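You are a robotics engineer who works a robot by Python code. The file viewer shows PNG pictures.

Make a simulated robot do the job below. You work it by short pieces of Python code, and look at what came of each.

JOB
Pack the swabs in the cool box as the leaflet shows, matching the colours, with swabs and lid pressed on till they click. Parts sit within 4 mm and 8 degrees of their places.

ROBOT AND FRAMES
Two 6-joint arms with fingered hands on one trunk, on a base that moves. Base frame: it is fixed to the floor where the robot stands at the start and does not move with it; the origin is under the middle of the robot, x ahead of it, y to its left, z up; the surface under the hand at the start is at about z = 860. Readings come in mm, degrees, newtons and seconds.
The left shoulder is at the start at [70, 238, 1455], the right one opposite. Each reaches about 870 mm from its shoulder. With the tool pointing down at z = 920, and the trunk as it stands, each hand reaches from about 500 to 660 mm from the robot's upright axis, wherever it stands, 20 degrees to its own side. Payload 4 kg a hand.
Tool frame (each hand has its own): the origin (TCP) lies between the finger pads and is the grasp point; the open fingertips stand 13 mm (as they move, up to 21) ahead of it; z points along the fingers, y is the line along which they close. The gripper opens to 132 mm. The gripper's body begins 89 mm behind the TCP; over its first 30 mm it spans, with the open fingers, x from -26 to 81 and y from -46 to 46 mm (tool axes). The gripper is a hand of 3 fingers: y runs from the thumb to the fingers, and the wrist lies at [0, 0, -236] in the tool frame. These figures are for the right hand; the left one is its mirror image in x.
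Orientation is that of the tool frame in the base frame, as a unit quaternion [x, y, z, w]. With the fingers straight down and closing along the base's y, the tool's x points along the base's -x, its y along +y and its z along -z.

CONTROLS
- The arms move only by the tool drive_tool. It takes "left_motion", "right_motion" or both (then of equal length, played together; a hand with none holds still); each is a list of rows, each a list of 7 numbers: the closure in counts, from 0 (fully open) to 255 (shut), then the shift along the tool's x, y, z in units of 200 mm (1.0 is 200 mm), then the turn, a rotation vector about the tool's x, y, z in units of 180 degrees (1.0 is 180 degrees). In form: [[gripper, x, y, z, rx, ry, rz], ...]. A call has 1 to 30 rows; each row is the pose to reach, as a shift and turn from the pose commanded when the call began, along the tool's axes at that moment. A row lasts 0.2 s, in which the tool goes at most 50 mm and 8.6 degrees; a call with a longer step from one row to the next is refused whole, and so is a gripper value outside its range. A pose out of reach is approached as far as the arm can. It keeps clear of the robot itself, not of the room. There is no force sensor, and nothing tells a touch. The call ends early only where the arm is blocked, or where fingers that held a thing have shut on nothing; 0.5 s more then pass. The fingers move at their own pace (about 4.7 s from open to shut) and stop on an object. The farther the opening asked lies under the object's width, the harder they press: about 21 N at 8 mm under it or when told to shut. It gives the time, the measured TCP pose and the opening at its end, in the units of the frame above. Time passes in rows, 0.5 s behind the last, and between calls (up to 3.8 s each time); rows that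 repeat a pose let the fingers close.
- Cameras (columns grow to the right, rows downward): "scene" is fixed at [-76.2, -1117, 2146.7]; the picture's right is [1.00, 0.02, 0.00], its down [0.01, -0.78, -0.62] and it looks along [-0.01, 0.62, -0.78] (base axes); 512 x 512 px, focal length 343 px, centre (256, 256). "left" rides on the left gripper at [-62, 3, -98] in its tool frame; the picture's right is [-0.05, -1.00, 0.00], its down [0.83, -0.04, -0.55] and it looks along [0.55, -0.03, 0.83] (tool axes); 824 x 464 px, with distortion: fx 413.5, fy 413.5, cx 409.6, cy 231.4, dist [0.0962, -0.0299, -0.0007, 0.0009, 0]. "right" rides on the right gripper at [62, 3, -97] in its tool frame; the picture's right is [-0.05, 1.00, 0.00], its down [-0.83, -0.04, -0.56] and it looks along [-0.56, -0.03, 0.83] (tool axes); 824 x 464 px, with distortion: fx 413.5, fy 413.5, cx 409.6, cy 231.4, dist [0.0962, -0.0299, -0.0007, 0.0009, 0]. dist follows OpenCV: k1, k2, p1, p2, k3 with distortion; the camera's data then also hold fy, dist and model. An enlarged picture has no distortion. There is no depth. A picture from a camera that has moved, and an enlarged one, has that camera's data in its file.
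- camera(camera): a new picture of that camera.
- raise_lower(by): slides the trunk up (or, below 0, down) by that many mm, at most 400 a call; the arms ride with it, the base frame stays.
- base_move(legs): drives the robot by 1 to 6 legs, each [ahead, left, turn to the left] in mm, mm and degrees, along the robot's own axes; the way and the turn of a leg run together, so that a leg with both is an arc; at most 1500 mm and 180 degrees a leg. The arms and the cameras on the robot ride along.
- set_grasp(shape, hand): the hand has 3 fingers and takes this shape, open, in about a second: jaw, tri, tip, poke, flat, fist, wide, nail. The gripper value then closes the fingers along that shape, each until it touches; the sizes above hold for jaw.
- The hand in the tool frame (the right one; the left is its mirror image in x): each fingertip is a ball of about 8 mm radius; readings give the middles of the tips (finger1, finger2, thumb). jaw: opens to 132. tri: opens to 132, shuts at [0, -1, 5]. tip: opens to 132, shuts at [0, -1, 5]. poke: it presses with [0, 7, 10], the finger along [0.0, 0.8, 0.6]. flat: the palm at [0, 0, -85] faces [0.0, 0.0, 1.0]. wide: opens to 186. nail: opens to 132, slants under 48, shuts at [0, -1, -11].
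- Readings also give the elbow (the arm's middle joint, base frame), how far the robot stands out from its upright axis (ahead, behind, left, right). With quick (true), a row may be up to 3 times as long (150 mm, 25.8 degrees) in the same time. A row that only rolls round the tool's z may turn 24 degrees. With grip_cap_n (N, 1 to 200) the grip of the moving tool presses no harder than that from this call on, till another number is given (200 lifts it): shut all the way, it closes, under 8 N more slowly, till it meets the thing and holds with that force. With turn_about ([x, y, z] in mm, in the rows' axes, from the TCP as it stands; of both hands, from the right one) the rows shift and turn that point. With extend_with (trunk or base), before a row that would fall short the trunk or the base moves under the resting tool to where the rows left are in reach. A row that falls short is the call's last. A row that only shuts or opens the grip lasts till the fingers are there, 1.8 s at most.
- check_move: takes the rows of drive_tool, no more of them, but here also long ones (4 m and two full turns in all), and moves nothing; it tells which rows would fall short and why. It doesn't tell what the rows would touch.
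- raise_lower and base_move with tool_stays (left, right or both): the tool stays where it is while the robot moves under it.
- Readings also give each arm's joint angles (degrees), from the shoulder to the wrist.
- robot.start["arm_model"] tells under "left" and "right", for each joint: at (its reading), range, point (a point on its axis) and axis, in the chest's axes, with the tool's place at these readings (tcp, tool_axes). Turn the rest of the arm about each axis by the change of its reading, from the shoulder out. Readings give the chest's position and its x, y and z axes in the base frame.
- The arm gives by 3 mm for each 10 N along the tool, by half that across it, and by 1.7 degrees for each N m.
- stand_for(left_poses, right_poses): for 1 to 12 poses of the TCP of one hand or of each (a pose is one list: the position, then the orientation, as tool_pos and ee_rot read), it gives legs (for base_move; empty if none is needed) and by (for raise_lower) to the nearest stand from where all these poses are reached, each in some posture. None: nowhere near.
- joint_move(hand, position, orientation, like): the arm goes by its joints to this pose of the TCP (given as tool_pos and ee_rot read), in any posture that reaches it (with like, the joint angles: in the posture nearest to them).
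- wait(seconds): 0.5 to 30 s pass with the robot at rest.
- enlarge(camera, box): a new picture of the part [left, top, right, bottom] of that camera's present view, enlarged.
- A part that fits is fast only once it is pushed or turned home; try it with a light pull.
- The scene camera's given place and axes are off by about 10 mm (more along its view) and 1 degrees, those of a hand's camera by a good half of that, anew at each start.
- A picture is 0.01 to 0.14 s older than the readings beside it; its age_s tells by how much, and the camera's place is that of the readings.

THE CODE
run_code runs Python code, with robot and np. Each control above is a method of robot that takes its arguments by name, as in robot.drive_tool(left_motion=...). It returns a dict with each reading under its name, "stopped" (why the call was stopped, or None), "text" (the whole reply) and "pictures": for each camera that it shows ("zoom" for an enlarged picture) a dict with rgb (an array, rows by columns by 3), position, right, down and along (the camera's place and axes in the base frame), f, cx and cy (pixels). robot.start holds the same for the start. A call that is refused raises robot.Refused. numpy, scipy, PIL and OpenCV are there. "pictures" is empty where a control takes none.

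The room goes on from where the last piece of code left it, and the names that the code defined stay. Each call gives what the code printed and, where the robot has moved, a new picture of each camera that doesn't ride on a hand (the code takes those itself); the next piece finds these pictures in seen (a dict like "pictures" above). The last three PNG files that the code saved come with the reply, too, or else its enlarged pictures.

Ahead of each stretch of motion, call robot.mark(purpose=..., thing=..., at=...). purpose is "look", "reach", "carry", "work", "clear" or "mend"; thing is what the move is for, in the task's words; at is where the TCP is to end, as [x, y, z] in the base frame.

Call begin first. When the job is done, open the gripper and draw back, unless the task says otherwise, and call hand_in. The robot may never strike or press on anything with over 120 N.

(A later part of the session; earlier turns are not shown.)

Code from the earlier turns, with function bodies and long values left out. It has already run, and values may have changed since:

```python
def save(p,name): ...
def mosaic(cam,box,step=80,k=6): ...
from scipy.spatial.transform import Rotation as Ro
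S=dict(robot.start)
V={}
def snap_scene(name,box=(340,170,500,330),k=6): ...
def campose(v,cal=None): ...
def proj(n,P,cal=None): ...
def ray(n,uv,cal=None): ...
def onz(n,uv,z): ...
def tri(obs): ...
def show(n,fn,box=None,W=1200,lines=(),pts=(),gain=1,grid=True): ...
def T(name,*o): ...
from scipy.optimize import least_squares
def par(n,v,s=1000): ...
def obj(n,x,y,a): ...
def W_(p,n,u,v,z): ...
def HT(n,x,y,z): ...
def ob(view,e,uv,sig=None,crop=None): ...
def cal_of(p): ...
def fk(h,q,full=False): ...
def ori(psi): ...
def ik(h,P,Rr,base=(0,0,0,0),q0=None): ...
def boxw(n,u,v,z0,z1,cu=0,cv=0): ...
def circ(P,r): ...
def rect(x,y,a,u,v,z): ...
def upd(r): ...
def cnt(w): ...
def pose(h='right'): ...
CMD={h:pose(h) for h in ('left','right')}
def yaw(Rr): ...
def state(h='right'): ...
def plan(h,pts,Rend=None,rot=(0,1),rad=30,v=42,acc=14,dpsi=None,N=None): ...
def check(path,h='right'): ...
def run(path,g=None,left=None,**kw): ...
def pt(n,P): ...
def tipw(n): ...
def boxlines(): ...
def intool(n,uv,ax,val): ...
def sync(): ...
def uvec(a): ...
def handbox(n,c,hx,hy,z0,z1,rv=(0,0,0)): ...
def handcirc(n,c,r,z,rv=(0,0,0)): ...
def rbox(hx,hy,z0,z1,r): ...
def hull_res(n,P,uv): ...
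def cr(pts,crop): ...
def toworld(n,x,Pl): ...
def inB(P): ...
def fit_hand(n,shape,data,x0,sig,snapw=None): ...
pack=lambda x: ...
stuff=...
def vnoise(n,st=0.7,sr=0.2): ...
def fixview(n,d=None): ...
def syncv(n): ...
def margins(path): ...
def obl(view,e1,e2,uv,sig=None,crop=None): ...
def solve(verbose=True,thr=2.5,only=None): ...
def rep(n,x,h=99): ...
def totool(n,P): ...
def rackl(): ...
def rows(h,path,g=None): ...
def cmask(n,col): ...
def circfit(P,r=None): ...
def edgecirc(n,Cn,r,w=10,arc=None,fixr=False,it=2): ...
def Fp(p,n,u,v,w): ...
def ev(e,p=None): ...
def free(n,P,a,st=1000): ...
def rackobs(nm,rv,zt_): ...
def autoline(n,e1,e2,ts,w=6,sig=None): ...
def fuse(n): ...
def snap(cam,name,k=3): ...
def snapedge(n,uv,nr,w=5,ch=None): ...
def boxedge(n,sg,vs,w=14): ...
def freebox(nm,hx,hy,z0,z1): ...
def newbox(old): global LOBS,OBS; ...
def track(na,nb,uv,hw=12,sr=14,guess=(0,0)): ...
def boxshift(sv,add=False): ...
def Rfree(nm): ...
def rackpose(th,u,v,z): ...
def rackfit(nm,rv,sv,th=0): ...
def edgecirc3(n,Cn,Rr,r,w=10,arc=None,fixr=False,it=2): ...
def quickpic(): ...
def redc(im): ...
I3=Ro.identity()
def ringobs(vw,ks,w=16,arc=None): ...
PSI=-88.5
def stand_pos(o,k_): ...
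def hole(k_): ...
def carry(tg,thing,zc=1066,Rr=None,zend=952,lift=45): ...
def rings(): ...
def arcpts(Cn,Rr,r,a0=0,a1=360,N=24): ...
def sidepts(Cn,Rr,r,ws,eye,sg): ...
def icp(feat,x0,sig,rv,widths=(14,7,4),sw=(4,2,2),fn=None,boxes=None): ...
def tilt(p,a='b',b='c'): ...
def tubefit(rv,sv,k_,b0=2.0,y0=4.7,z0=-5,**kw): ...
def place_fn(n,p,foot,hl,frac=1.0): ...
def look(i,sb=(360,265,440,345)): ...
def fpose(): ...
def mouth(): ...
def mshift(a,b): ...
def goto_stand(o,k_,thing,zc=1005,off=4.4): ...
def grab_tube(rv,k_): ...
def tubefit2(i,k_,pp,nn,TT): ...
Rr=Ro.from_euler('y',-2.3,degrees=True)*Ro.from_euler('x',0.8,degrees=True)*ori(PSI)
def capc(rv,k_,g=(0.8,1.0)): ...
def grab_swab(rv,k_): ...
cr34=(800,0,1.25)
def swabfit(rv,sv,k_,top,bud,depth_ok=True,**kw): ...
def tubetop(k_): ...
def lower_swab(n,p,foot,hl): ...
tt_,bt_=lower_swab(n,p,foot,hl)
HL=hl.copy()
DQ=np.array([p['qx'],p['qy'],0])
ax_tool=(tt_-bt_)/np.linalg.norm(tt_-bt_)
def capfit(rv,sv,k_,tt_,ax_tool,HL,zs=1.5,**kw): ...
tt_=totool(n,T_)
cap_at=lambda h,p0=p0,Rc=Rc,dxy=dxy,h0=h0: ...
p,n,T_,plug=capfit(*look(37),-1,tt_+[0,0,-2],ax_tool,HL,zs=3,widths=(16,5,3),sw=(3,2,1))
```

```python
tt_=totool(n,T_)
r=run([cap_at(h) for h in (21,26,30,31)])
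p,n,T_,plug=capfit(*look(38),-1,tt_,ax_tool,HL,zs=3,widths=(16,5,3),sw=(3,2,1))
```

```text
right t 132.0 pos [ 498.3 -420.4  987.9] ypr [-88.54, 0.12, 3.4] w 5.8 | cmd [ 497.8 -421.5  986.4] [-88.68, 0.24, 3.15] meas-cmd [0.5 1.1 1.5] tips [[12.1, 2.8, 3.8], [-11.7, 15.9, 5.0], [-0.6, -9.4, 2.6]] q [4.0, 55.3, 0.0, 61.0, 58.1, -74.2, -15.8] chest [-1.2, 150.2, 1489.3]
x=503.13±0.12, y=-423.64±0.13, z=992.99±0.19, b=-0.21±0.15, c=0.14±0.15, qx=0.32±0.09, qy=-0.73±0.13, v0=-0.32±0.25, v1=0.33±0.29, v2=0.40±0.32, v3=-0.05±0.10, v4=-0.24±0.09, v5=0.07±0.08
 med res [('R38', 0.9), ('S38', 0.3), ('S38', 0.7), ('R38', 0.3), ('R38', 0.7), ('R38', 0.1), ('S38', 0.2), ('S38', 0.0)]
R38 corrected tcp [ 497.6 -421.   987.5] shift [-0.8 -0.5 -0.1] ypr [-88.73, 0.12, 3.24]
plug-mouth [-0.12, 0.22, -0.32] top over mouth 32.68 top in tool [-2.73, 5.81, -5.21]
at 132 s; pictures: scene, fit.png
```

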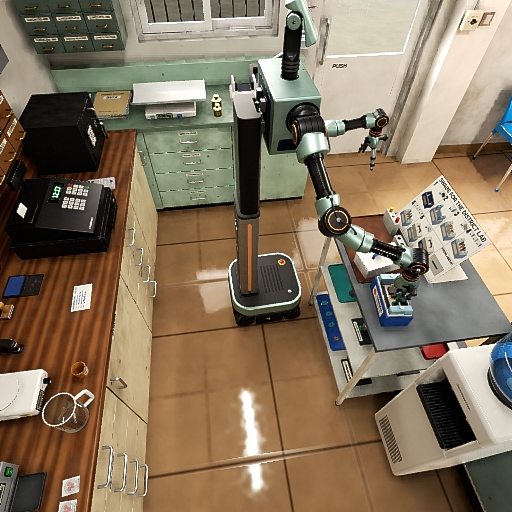

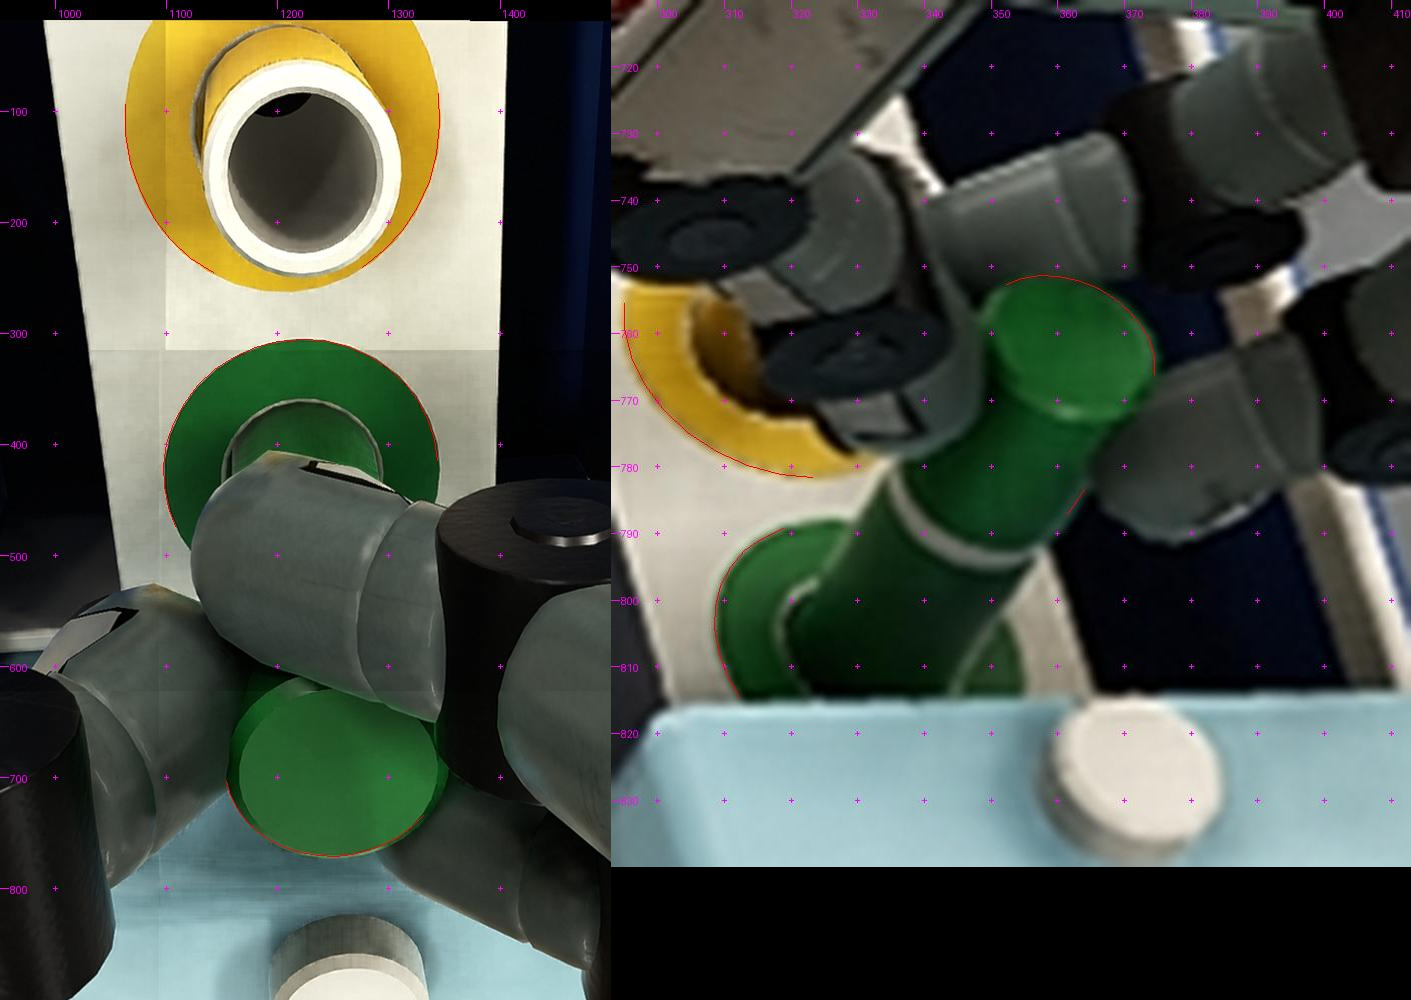

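```python
r=run([cap_at(h) for h in (28,25.5,24.8)])
robot.mark(purpose='clear',thing='green swab',at=[498,-421,1028])
r=run([CMD['right']],cnt(26))
CMD['right']=(fpose(),CMD['right'][1])
r=goto_stand('S',1,'yellow swab',zc=1020,off=3.8)
look(39); boxshift('S39')
show('S39','a.png',box=(220,620,480,900),W=700)
grab_swab('R39',1)
def tips(): return np.array(S['right_fingertips'])
sgn=np.clip((tips()[0,1]-tips()[1,1])/13,-1,1); print(sgn)
Rr=Ro.from_euler('y',-3.0,degrees=True)*ori(PSI)
r=carry(tubetop(0)+[0,0,16]-Rr.apply([3*sgn,.8,86]),'yellow swab',zc=1082,zend=979,lift=76,Rr=Rr)
look(40); boxshift('S40')
show('R40','b.png',box=(800,0,1600,800));show('S40','c.png',box=(250,580,470,800))
```

```text
right t 132.9 pos [ 498.8 -420.5  980.8] ypr [-88.54, 0.12, 3.4] w 5.8 | cmd [ 497.8 -421.5  980.2] [-88.68, 0.24, 3.15] meas-cmd [1.  1.  0.6] tips [[12.1, 2.8, 3.8], [-11.7, 15.9, 5.0], [-0.6, -9.4, 2.6]] q [4.9, 54.1, 0.0, 59.6, 57.0, -73.8, -16.6] chest [-0.9, 150.0, 1489.3]
right t 134.4 pos [ 497.7 -420.2  980.2] ypr [-88.54, 0.12, 3.4] w 27.0 | cmd [ 497.8 -421.5  980.2] [-88.68, 0.24, 3.15] meas-cmd [-0.1  1.3  0. ] tips [[10.9, 21.6, 4.6], [-12.2, 21.9, 5.0], [0.0, -20.5, 4.4]] q [4.7, 54.2, 0.0, 59.7, 57.1, -73.7, -16.5] chest [-0.8, 149.9, 1489.3]
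17 rows: every row is in reach
right fingertips at the last pose, as now bent (base frame): [[621.0, 117.0, 986.0], [623.0, 93.0, 986.0], [579.0, 103.0, 986.0]]
right t 138.8 pos [602.1 103.6 990.6] ypr [-88.22, -0.08, 0.24] w 23.7 | cmd [602.1 103.6 992. ] [-88.5, 0.0, 0.0] meas-cmd [ 0.   0.  -1.4] tips [[12.9, 19.9, 4.8], [-12.0, 20.3, 5.0], [0.0, -20.5, 4.4]] q [33.8, -9.7, 0.0, 58.6, -8.2, -92.4, 13.3] chest [-1.4, 151.9, 1488.6]
S39 box [502.78, -385.91, 1.54] change [0.03, 0.06, 0.02] 10 rms 0.07
[0.88, 1.74, 0.0] 9.9 0.15
Traceback (most recent call last):
  File "code71", line 9, in <module>
    grab_swab('R39',1)
    ~~~~~~~~~^^^^^^^^^
  File "code64", line 7, in grab_swab
    Cn=capc(rv,k_); syncv(rv); tg=Cn-3.8*uvec(PSI+90)+[0,0,-5.5]
  File "code64", line 4, in capc
    Cn,rr,q=edgecirc3(rv,stand_pos('S',k_)+[g[0],g[1],-1],I3,8.3,w=14,arc=(175,365),it=3); Cn[2]+=1; print(np.round(Cn-stand_pos('S',k_),2).tolist(),round(rr,2),round(q,2)); assert abs(rr-8.3)<.5 and q<.15
                                                                                                                                                                                     ^^^^^^^^^^^^^^^^^^^^^^^^
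AssertionError
at 139 s; pictures: scene, a.png
```

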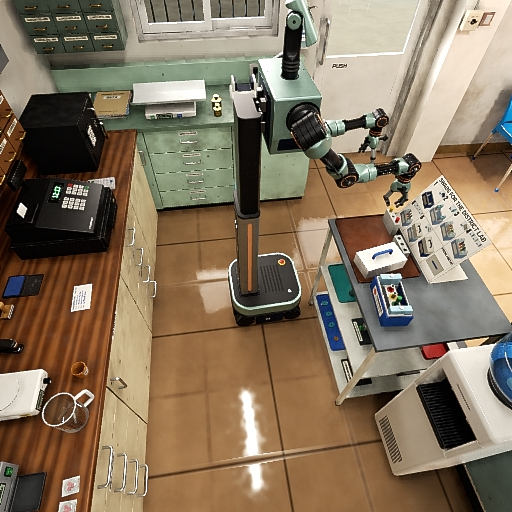

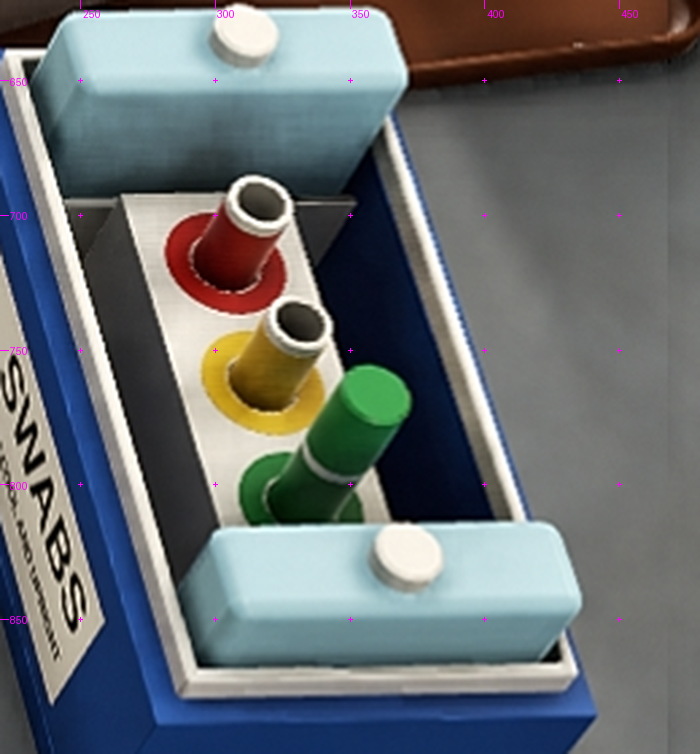

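```python
show('R39','b.png',box=(850,150,1650,950),lines=[stuff()[:3]])
m=cmask('R39','Y'); ys,xs=np.nonzero(m[300:700,1000:1450]); print(xs.min()+1000,xs.max()+1000,ys.max()+300)
```

```text
1163 1446 675
at 139 s; pictures: b.png
```

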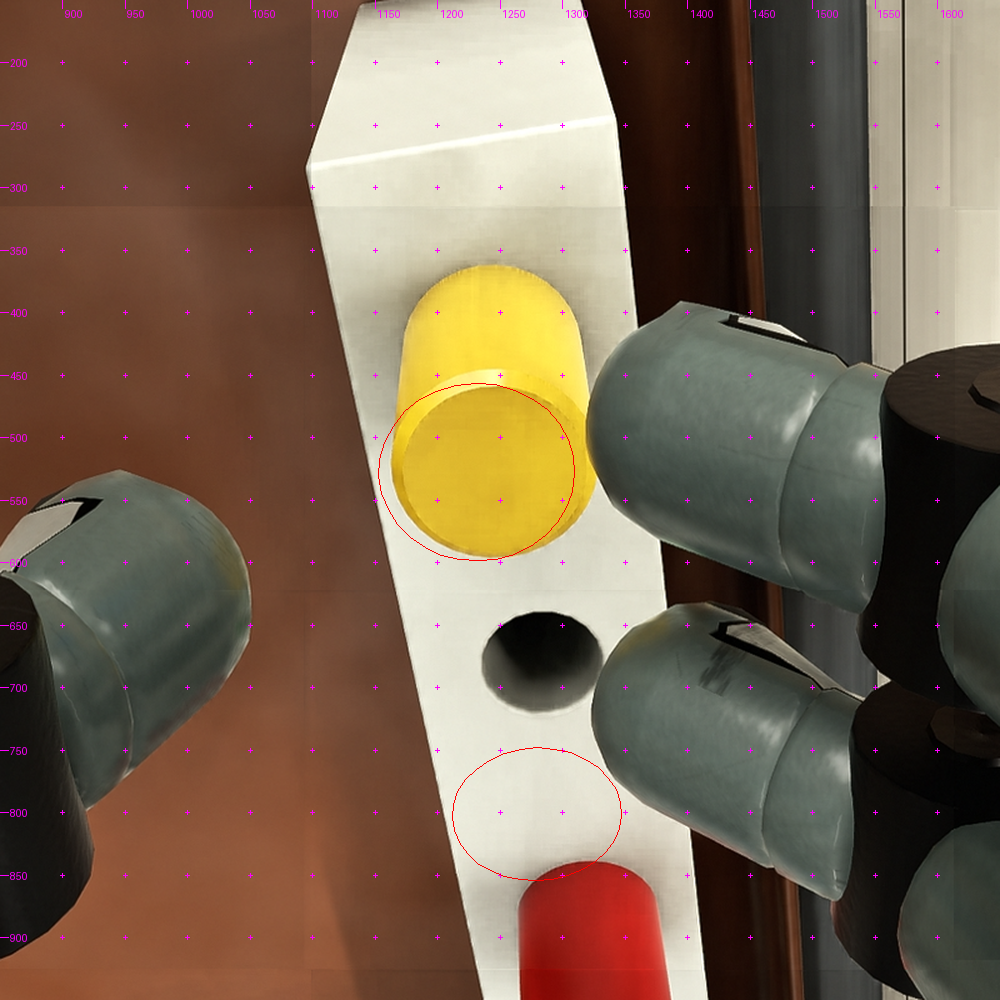

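```python
def capc(rv,k_,g=(1.3,0.5)):
    Cn,rr,q=edgecirc3(rv,stand_pos('S',k_)+[g[0],g[1],-1],I3,8.4,w=12,arc=(175,335),it=3,fixr=True); Cn[2]+=1; print(np.round(Cn-stand_pos('S',k_),2).tolist(),round(rr,2),round(q,2)); assert q<.1
    return Cn
def circfit(P,r=None):
    f=lambda x:np.linalg.norm(P[:,:2]-x[:2],axis=1)-(r or x[2])
    x0=[0,0,r or float(np.median(np.linalg.norm(P[:,:2],axis=1)))]
    q=least_squares(f,x0,loss='soft_l1',f_scale=0.3); q=least_squares(f,q.x,loss='cauchy',f_scale=0.15); return q.x,q.fun
print(onz('R39',(1246,526.8),stand_pos('S',1)[2])-stand_pos('S',1))
grab_swab('R39',1)
def tips(): return np.array(S['right_fingertips'])
sgn=np.clip((tips()[0,1]-tips()[1,1])/13,-1,1); print(sgn)
Rr=Ro.from_euler('y',-3.0,degrees=True)*ori(PSI)
r=carry(tubetop(0)+[0,0,16]-Rr.apply([3*sgn,.8,86]),'yellow swab',zc=1082,zend=979,lift=76,Rr=Rr)
look(40); boxshift('S40')
show('R40','b.png',box=(800,0,1600,800));show('S40','c.png',box=(250,580,470,800))
```

```text
[1.4 0.4 0. ]
[1.4, 0.18, 0.0] 8.4 0.03
right t 141.4 pos [602.3 103.4 962.8] ypr [-88.22, -0.08, 0.24] w 8.5 | cmd [603.5 103.8 962.5] [-88.19, -0.11, 0.24] meas-cmd [-1.2 -0.4  0.3] tips [[11.9, 11.6, 4.8], [-11.7, 11.8, 5.9], [0.2, -11.0, 3.5]] q [34.6, -9.1, 0.0, 52.2, -7.6, -86.8, 13.8] chest [-1.1, 152.1, 1488.6]
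-0.015384615384615467
20 rows: every row is in reach
right fingertips at the last pose, as now bent (base frame): [[507.0, -375.0, 1058.0], [507.0, -399.0, 1058.0], [484.0, -388.0, 1059.0]]
right t 145.9 pos [ 494.5 -389.  1061.9] ypr [-88.54, -0.04, 2.92] w 7.9 | cmd [ 496.9 -387.3 1061.8] [-88.5, -0.08, 3.0] meas-cmd [-2.4 -1.7  0.1] tips [[11.9, 11.6, 4.8], [-11.5, 10.9, 3.6], [0.2, -11.0, 3.5]] q [-7.0, 68.5, 0.0, 79.7, 69.9, -76.3, -1.2] chest [-3.5, 150.6, 1489.6]
S40 box [502.78, -385.94, 1.52] change [0.03, 0.02, -0.01] 10 rms 0.09
at 146 s; pictures: scene, b.png, c.png
```

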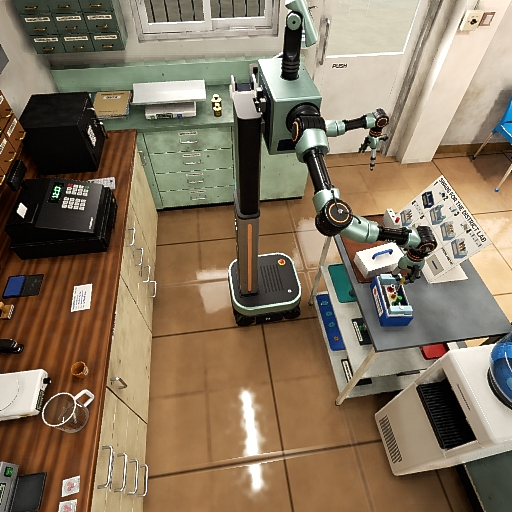

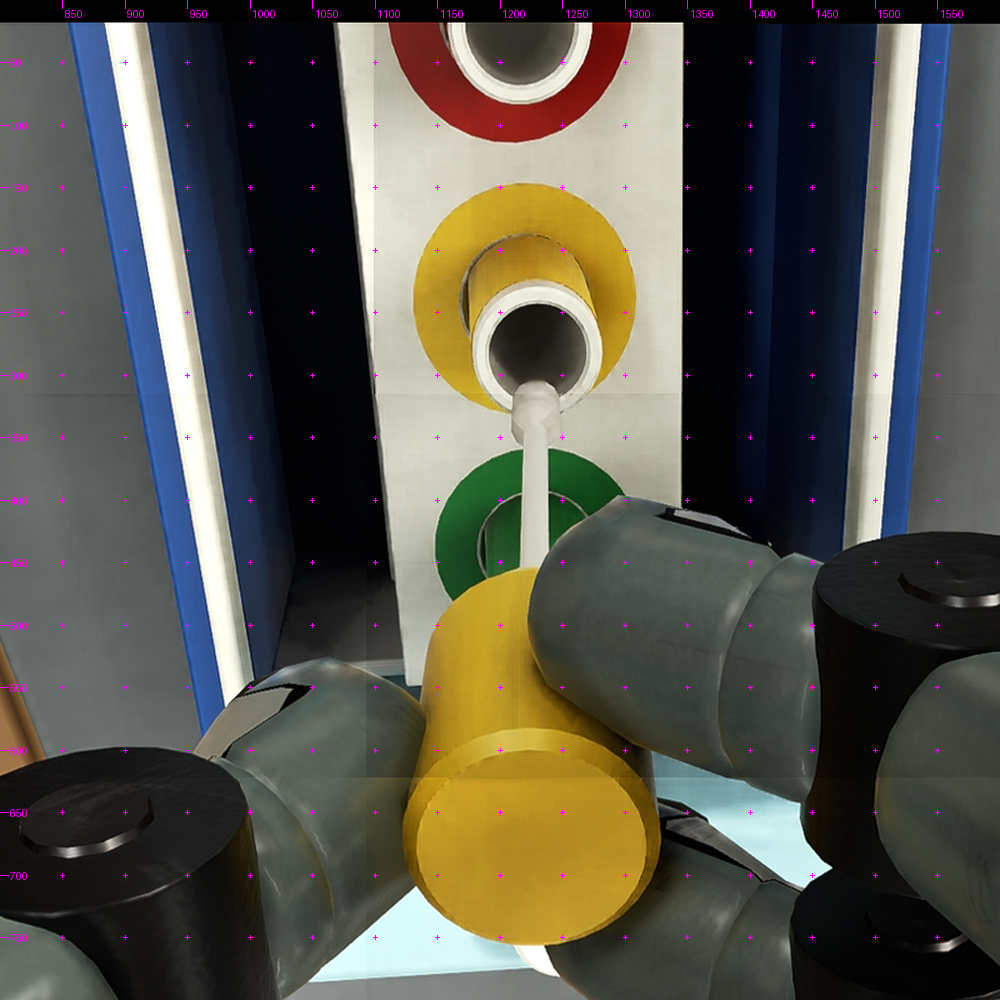

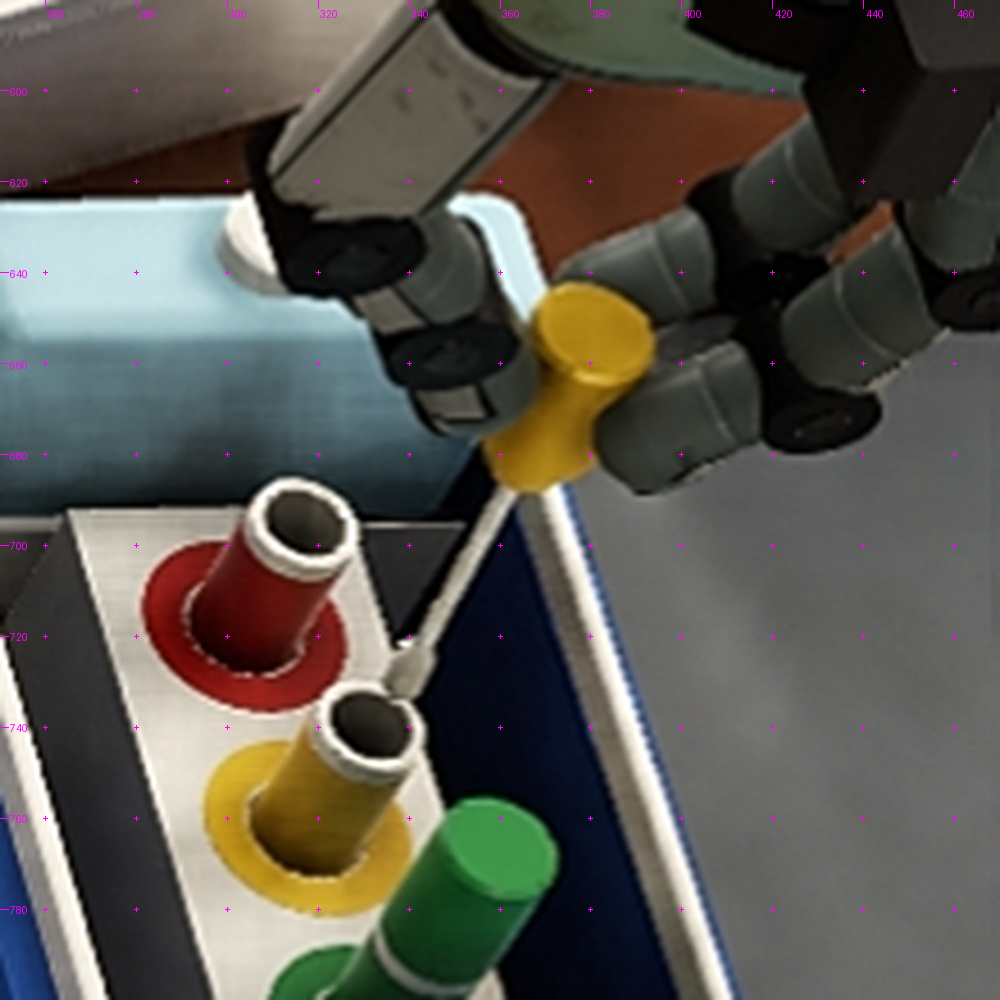

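```python
c40=(250,580,1000/220)
bud,e1=tri([('R40',cr([(536,414)],cr34)[0]),('S40',cr([(411,671)],c40)[0])]); top,e2=tri([('R40',cr([(532,850)],cr34)[0]),('S40',cr([(594,329)],c40)[0])])
print(e1,e2,np.linalg.norm(top-bud))
p,n,T_,foot,hl=swabfit('R40','S40',0,top,bud,widths=(9,5,3),sw=(2,1,1),fn='f1.png')
assert np.linalg.norm(foot-bud)<2
DQ=np.array([p['qx'],p['qy'],0])
tt_,bt_=lower_swab(n,p,foot,hl); HL=hl.copy(); ax_tool=(tt_-bt_)/np.linalg.norm(tt_-bt_)
p,n,T_,plug=capfit(*look(41),0,tt_,ax_tool,HL,widths=(12,5,3),sw=(3,2,1))
```

```text
[0.3 0.3] [0.2 0.2] 91.1196798495109
x=497.54±0.16, y=-389.06±0.18, z=1069.53±0.24, b=-2.78±0.08, c=0.16±0.20, mx=0.71±0.10, my=0.61±0.11, mz=0.55±0.22, qx=0.13±0.09, qy=-0.55±0.11, Lc=90.17±0.01, rs=1.34±0.03, rbud=2.88±0.05, v0=0.35±0.25, v1=0.66±0.36, v2=0.16±0.44, v3=-0.04±0.09, v4=-0.17±0.08, v5=0.03±0.09
 med res [('R40', 0.3), ('S40', 0.2), ('S40', 1.0), ('S40', 0.3), ('R40', 0.2), ('R40', 0.5), ('R40', 0.3), ('R40', 0.6), ('S40', 0.0), ('S40', 0.2), ('R40', 0.2), ('R40', 0.9), ('S40', 0.3), ('R40', 0.5), ('R40', 0.2), ('S40', 0.0), ('S40', 0.2)]
R40 corrected tcp [ 494.3 -389.4 1062.3] shift [-0.  -0.7  0.3] ypr [-88.61, -0.05, 2.8]
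bud-mouth [-1.03, -2.11, 18.96] plug-mouth [-3.94, -2.28, 79.06] top in tool [0.24, 3.59, -7.05] bud in tool [0.47, 3.56, 83.12]
right t 148.7 pos [ 500.5 -386.2  990.6] ypr [-88.54, -0.09, 0.4] w 8.0 | cmd [ 499.4 -387.   990.1] [-88.61, -0.14, 0.02] meas-cmd [1.1 0.8 0.5] tips [[11.9, 11.6, 4.8], [-11.5, 10.9, 3.6], [0.2, -11.0, 3.5]] q [5.5, 52.4, 0.0, 65.8, 53.0, -80.3, -10.7] chest [-3.4, 150.6, 1489.6]
x=503.50±0.12, y=-386.78±0.13, z=997.37±0.18, b=-0.28±0.15, c=0.09±0.15, qx=0.21±0.09, qy=-0.68±0.13, v0=-0.79±0.25, v1=0.82±0.29, v2=0.82±0.31, v3=-0.14±0.10, v4=-0.13±0.09, v5=0.17±0.08
 med res [('R41', 0.2), ('S41', 0.2), ('S41', 0.9), ('R41', 0.3), ('R41', 0.4), ('R41', 0.0), ('S41', 0.2), ('S41', 0.2)]
R41 corrected tcp [ 500.  -387.1  990.3] shift [-1.  -1.3 -0.1] ypr [-88.72, -0.22, 0.3]
plug-mouth [0.72, -0.03, 3.86] top over mouth 36.86 top in tool [0.19, 3.55, -7.06]
at 149 s; pictures: scene, f1.png, fit.png
```

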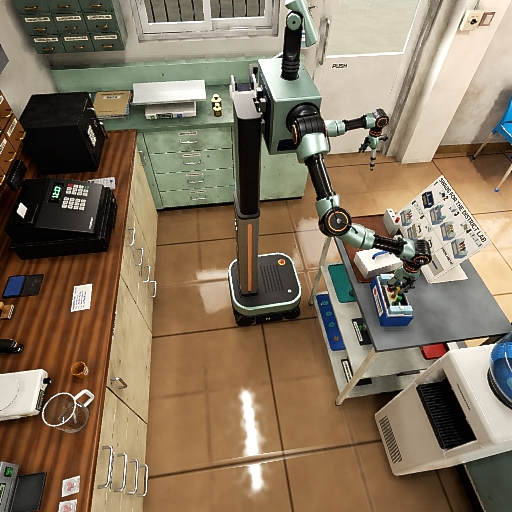

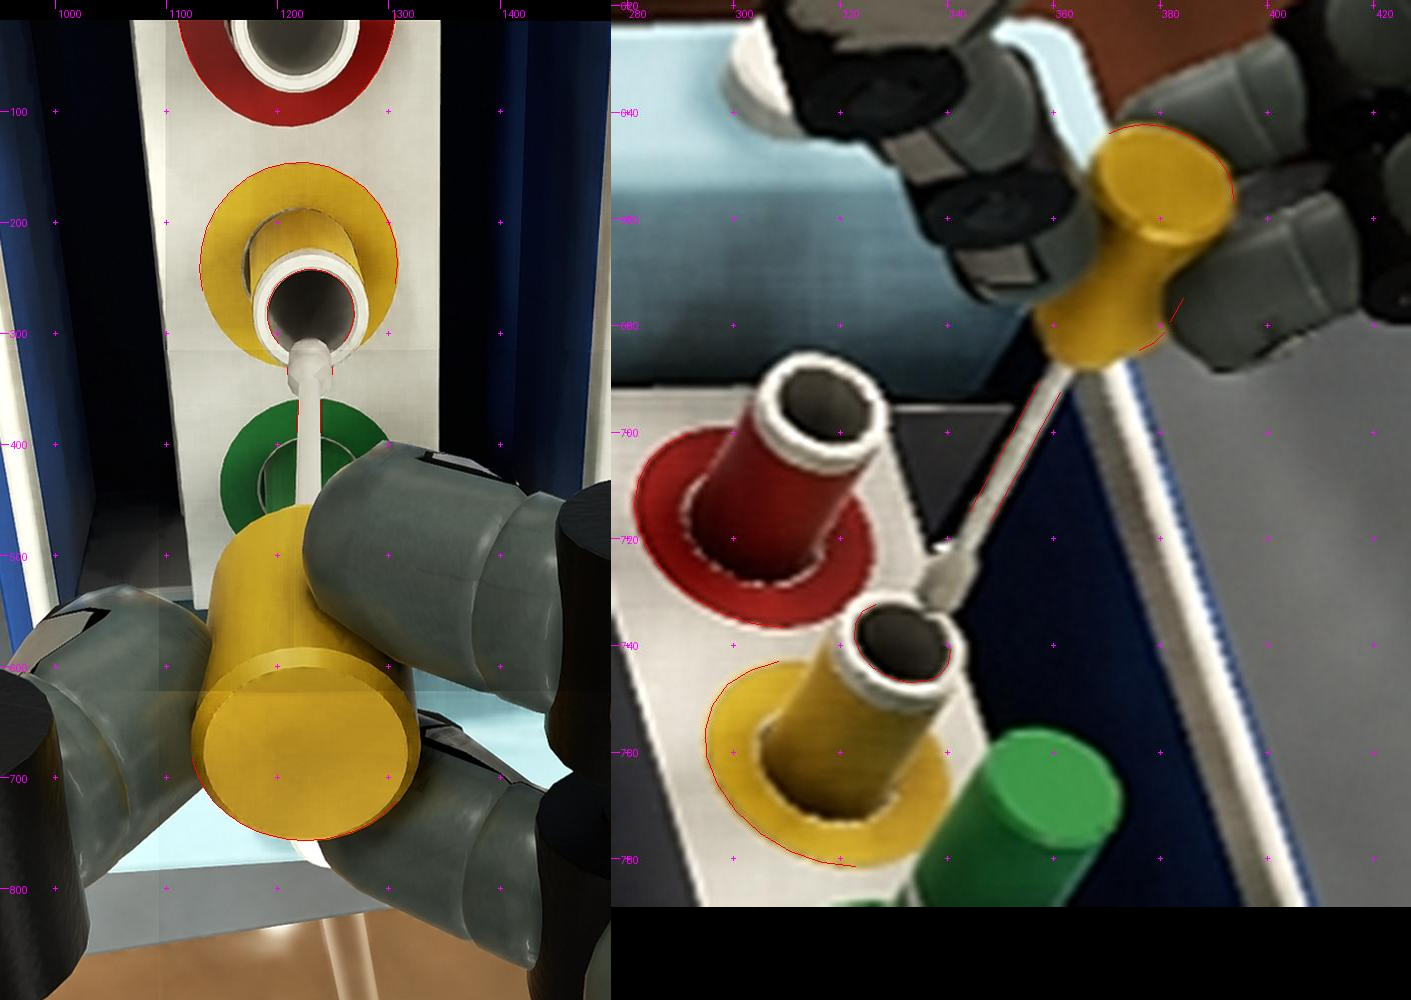

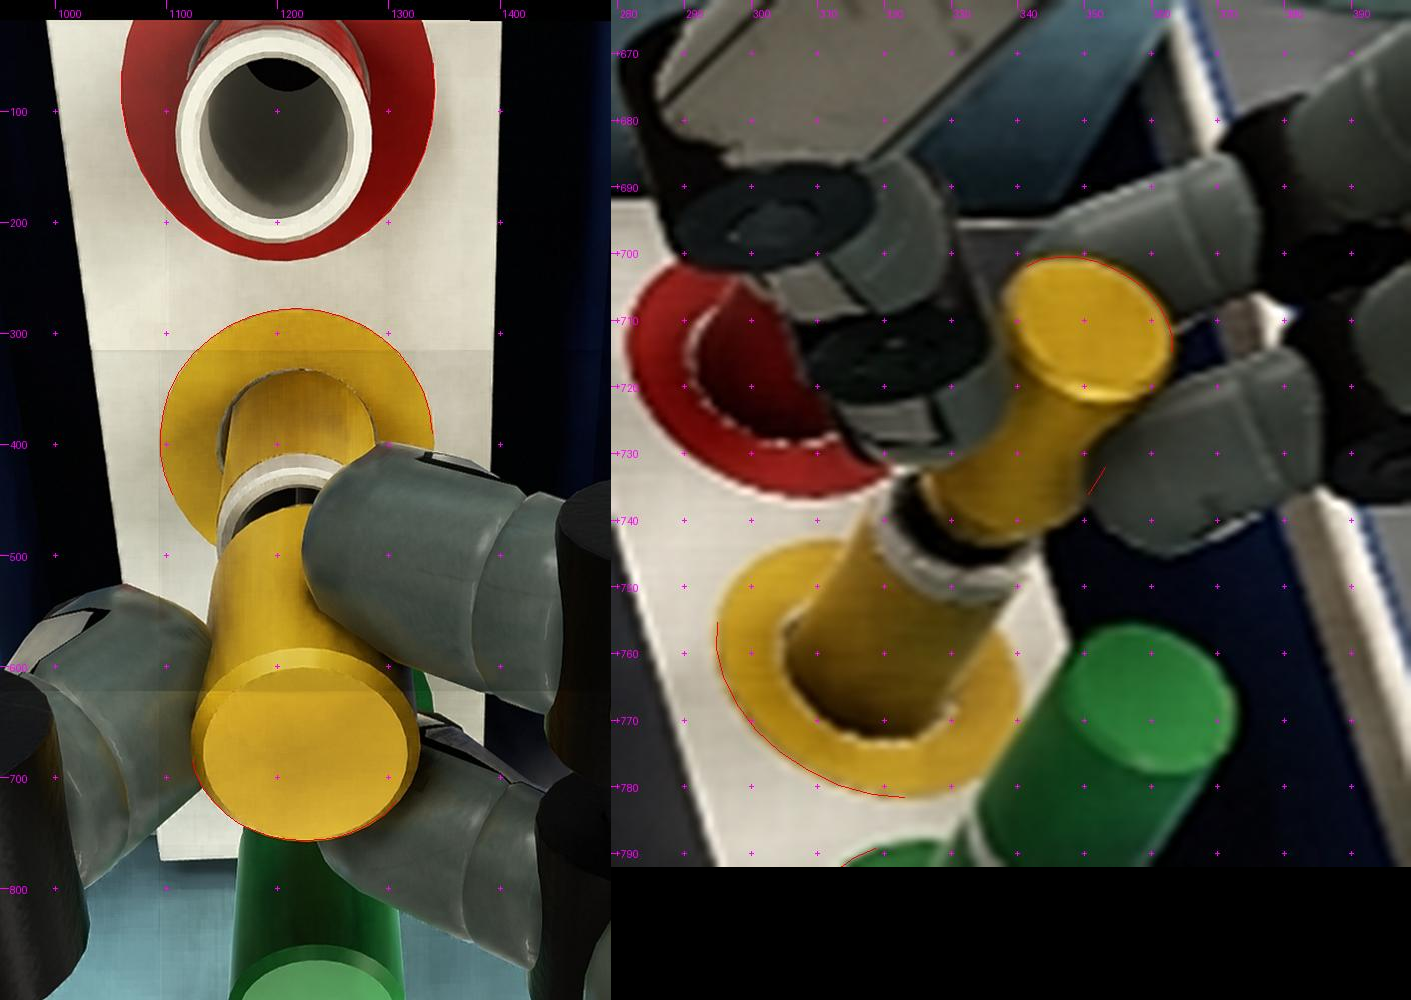

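```python
def press_swab(i,k_,thing,bias=(0,-.4)):
    global cap_at,p,n,T_,plug,tt_
    syncv(n); p0,Rc=CMD['right']; tt_=totool(n,T_); dxy=np.r_[(HL-plug)[:2]+bias,0]; h0=T_[2]-HL[2]
    cap_at=lambda h:(p0+dxy+[0,0,h-h0],Rc)
    robot.mark(purpose='work',thing=thing,at=[float(x) for x in cap_at(26)[0]])
    r=run([cap_at(h) for h in (35,32,28.5,25,22.5)])
    p,n,T_,plug=capfit(*look(i),k_,tt_+[0,0,-1],ax_tool,HL,zs=3,widths=(14,5,3),sw=(3,2,1),fn='f1.png')
    assert T_[2]-HL[2]<28
    r=run([cap_at(h) for h in (20,18,17.3,17.3,17.3,21,26,30,31)])
    p,n,T_,plug=capfit(*look(i+1),k_,tt_+[0,0,-1],ax_tool,HL,zs=3,widths=(16,5,3),sw=(3,2,1),fn='f2.png')
press_swab(42,0,'yellow swab')
```

```text
right t 150.2 pos [ 499.4 -385.   979.3] ypr [-88.46, -0.17, 0.32] w 8.8 | cmd [ 499.3 -387.4  975.9] [-88.72, -0.22, 0.3] meas-cmd [0.1 2.4 3.4] tips [[12.0, 11.1, 3.8], [-11.5, 10.9, 3.6], [0.2, -11.0, 3.5]] q [6.3, 50.8, 0.0, 63.7, 51.4, -79.1, -11.9] chest [-2.7, 151.2, 1488.7]
x=502.78±0.11, y=-385.55±0.13, z=986.70±0.17, b=-0.38±0.15, c=-0.02±0.15, qx=0.19±0.09, qy=-0.61±0.12, v0=0.04±0.24, v1=0.22±0.27, v2=0.41±0.30, v3=-0.06±0.11, v4=-0.08±0.09, v5=0.23±0.08
 med res [('R42', 0.1), ('S42', 0.2), ('S42', 0.8), ('R42', 0.4), ('R42', 0.5), ('R42', 0.1), ('S42', 0.0), ('S42', 0.2)]
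R42 corrected tcp [ 499.2 -386.1  978.6] shift [-0.1 -0.5 -0.2] ypr [-88.72, -0.23, 0.45]
plug-mouth [0.07, 1.14, -6.81] top over mouth 26.19 top in tool [0.45, 3.7, -8.05]
right t 152.4 pos [ 499.3 -385.5  984. ] ypr [-88.54, -0.25, 0.24] w 7.7 | cmd [ 499.3 -387.4  984.4] [-88.72, -0.22, 0.3] meas-cmd [ 0.   1.9 -0.4] tips [[12.8, 11.1, 4.7], [-11.9, 10.2, 5.0], [0.3, -10.9, 3.5]] q [5.4, 51.8, 0.0, 65.2, 52.5, -79.6, -11.0] chest [-2.9, 151.3, 1488.9]
x=501.43±0.12, y=-385.74±0.13, z=991.59±0.17, b=-0.18±0.15, c=-0.04±0.15, qx=0.14±0.09, qy=-0.16±0.12, v0=-0.88±0.25, v1=-0.23±0.28, v2=0.04±0.30, v3=-0.02±0.11, v4=-0.09±0.09, v5=0.21±0.08
 med res [('R43', 0.2), ('S43', 0.2), ('S43', 1.0), ('R43', 0.2), ('R43', 0.2), ('R43', 0.1), ('S43', 0.1), ('S43', 0.3)]
R43 corrected tcp [ 498.2 -386.4  984.1] shift [-1.   0.2 -0.1] ypr [-88.72, -0.23, 0.24]
plug-mouth [-1.4, 0.93, -1.92] top over mouth 31.08 top in tool [0.58, 3.25, -7.52]
at 152 s; pictures: scene, f1.png, f2.png
```

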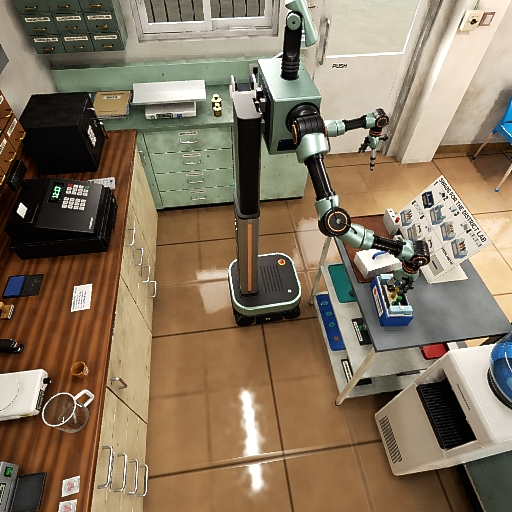

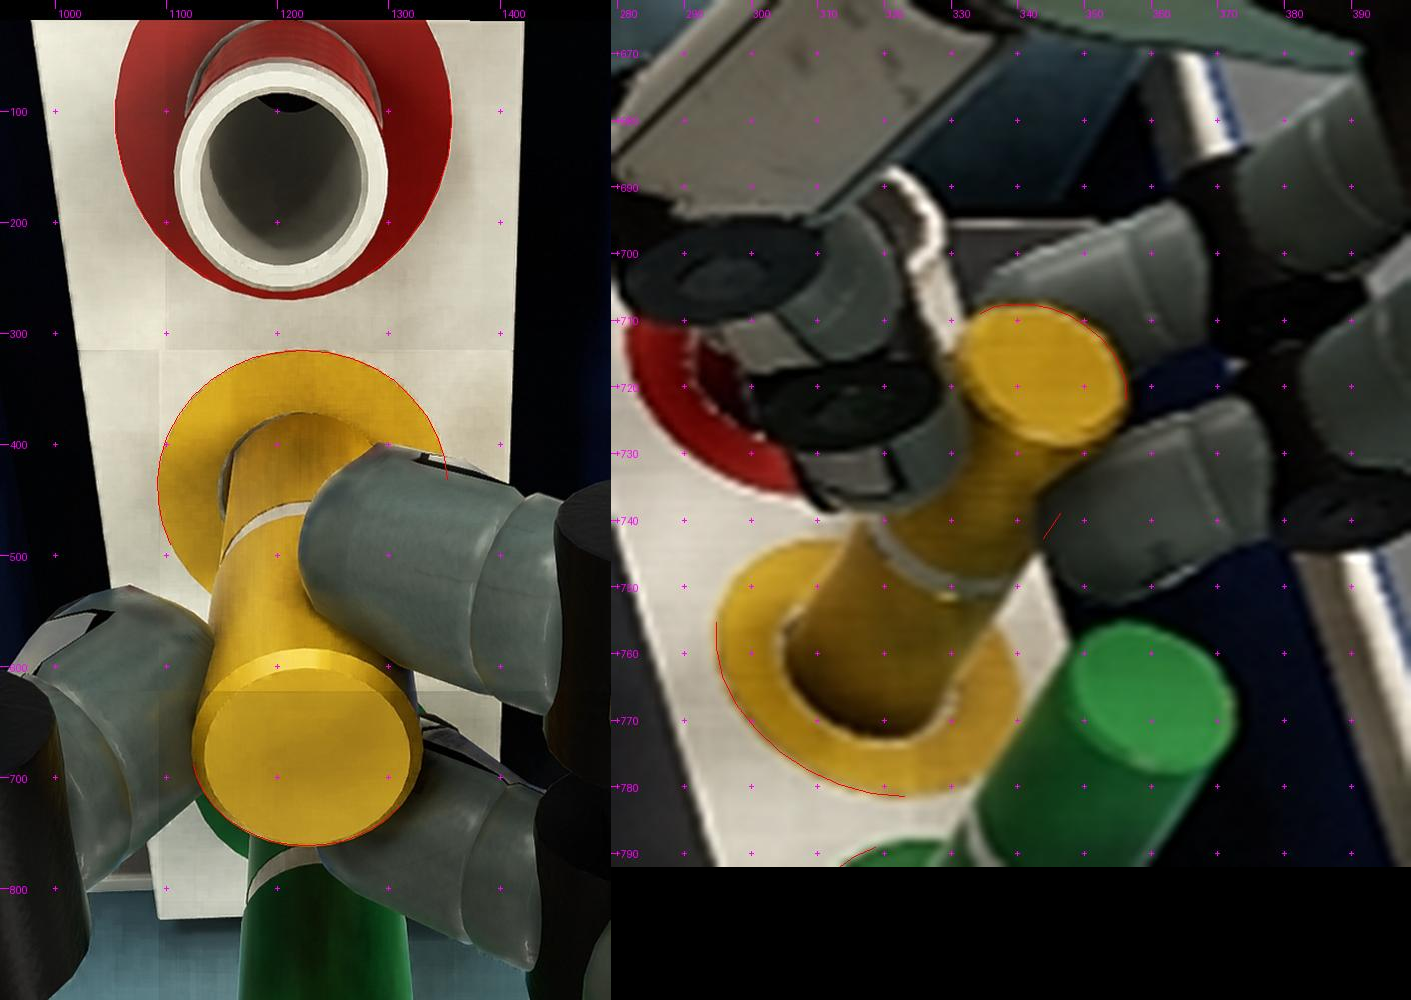

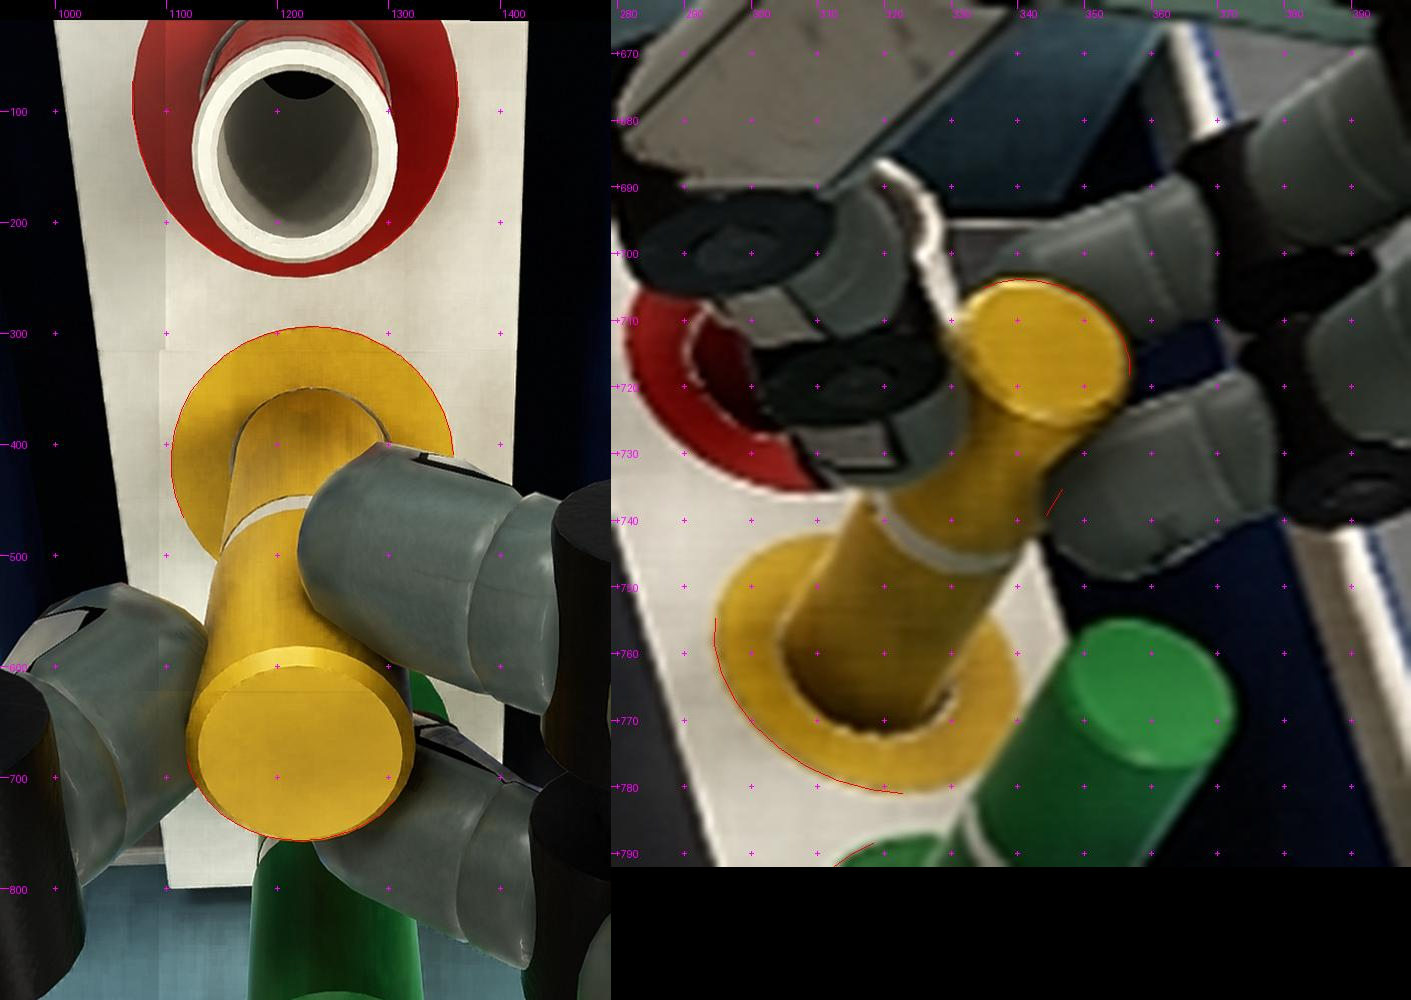

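```python
r=run([cap_at(h) for h in (28,26,25.4)])
robot.mark(purpose='clear',thing='yellow swab',at=[499,-387,1028])
r=run([CMD['right']],cnt(24))
CMD['right']=(fpose(),CMD['right'][1])
r=goto_stand('S',-1,'red swab',zc=1020,off=3.8)
look(44); boxshift('S44')
show('S44','a.png',box=(220,620,480,900),W=700)
grab_swab('R44',-1)
sgn=np.clip((tips()[0,1]-tips()[1,1])/13,-1,1); print(sgn)
Rr=Ro.from_euler('y',-3.0*abs(sgn),degrees=True)*ori(PSI)
r=carry(tubetop(1)+[0,0,16]-Rr.apply([3*sgn,3.6-2.8*abs(sgn),85]),'red swab',zc=1082,zend=979,lift=76,Rr=Rr)
look(45); boxshift('S45')
show('R45','b.png',box=(800,0,1600,800));show('S45','c.png',box=(240,540,460,760))
```

```text
right t 153.2 pos [ 499.7 -385.3  979.3] ypr [-88.54, -0.09, 0.4] w 7.6 | cmd [ 499.3 -387.4  978.8] [-88.72, -0.22, 0.3] meas-cmd [0.4 2.1 0.5] tips [[12.8, 11.1, 4.7], [-11.9, 10.2, 5.0], [0.3, -10.9, 3.5]] q [5.8, 51.2, 0.0, 64.3, 51.9, -79.3, -11.6] chest [-2.8, 151.4, 1488.9]
right t 154.4 pos [ 500.  -385.6  978.9] ypr [-88.54, -0.08, 0.24] w 24.6 | cmd [ 499.3 -387.4  978.8] [-88.72, -0.22, 0.3] meas-cmd [0.7 1.8 0.1] tips [[12.0, 20.0, 5.3], [-11.8, 20.0, 5.3], [0.8, -20.8, 3.4]] q [6.0, 51.0, 0.0, 64.2, 51.7, -79.3, -11.6] chest [-2.7, 151.2, 1488.9]
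15 rows: every row is in reach
right fingertips at the last pose, as now bent (base frame): [[632.0, 45.0, 986.0], [632.0, 21.0, 986.0], [591.0, 32.0, 987.0]]
right t 158.5 pos [611.1  32.4 991.3] ypr [-88.38, 0.0, -0.16] w 24.7 | cmd [612.5  32.3 992. ] [-88.5, 0.0, 0.0] meas-cmd [-1.4  0.1 -0.7] tips [[12.0, 20.0, 5.3], [-11.8, 20.0, 5.3], [0.8, -20.8, 3.4]] q [32.4, -1.5, 0.0, 62.1, -1.4, -94.5, 9.3] chest [-1.6, 152.7, 1488.8]
S44 box [502.78, -385.89, 1.54] change [0.04, 0.07, 0.02] 10 rms 0.06
[1.79, 0.03, 0.0] 8.4 0.03
right t 161.0 pos [615.2  32.5 961.5] ypr [-88.38, 0.0, -0.16] w 8.2 | cmd [614.3  32.4 962.5] [-88.52, -0.07, -0.18] meas-cmd [ 0.9  0.1 -1. ] tips [[11.7, 11.9, 4.7], [-12.4, 12.1, 5.9], [-0.1, -10.7, 4.4]] q [34.1, -1.3, 0.0, 54.0, -1.2, -88.1, 9.3] chest [-1.7, 152.8, 1488.8]
-0.01538461538461533
17 rows: every row is in reach
right fingertips at the last pose, as now bent (base frame): [[512.0, -340.0, 1055.0], [512.0, -364.0, 1055.0], [489.0, -352.0, 1056.0]]
right t 165.5 pos [ 499.8 -351.9 1060.8] ypr [-88.38, 0.0, -0.16] w 7.3 | cmd [ 497.8 -351.4 1061. ] [-88.5, -0.0, 0.05] meas-cmd [ 2.  -0.5 -0.2] tips [[11.7, 11.9, 4.7], [-12.4, 12.1, 5.9], [-0.1, -10.7, 4.4]] q [0.1, 61.0, 0.0, 82.0, 61.1, -86.3, 1.6] chest [-1.3, 151.6, 1489.1]
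S45 box [502.78, -385.92, 1.52] change [0.03, 0.04, -0.0] 10 rms 0.09
at 166 s; pictures: scene, a.png, b.png, c.png
```

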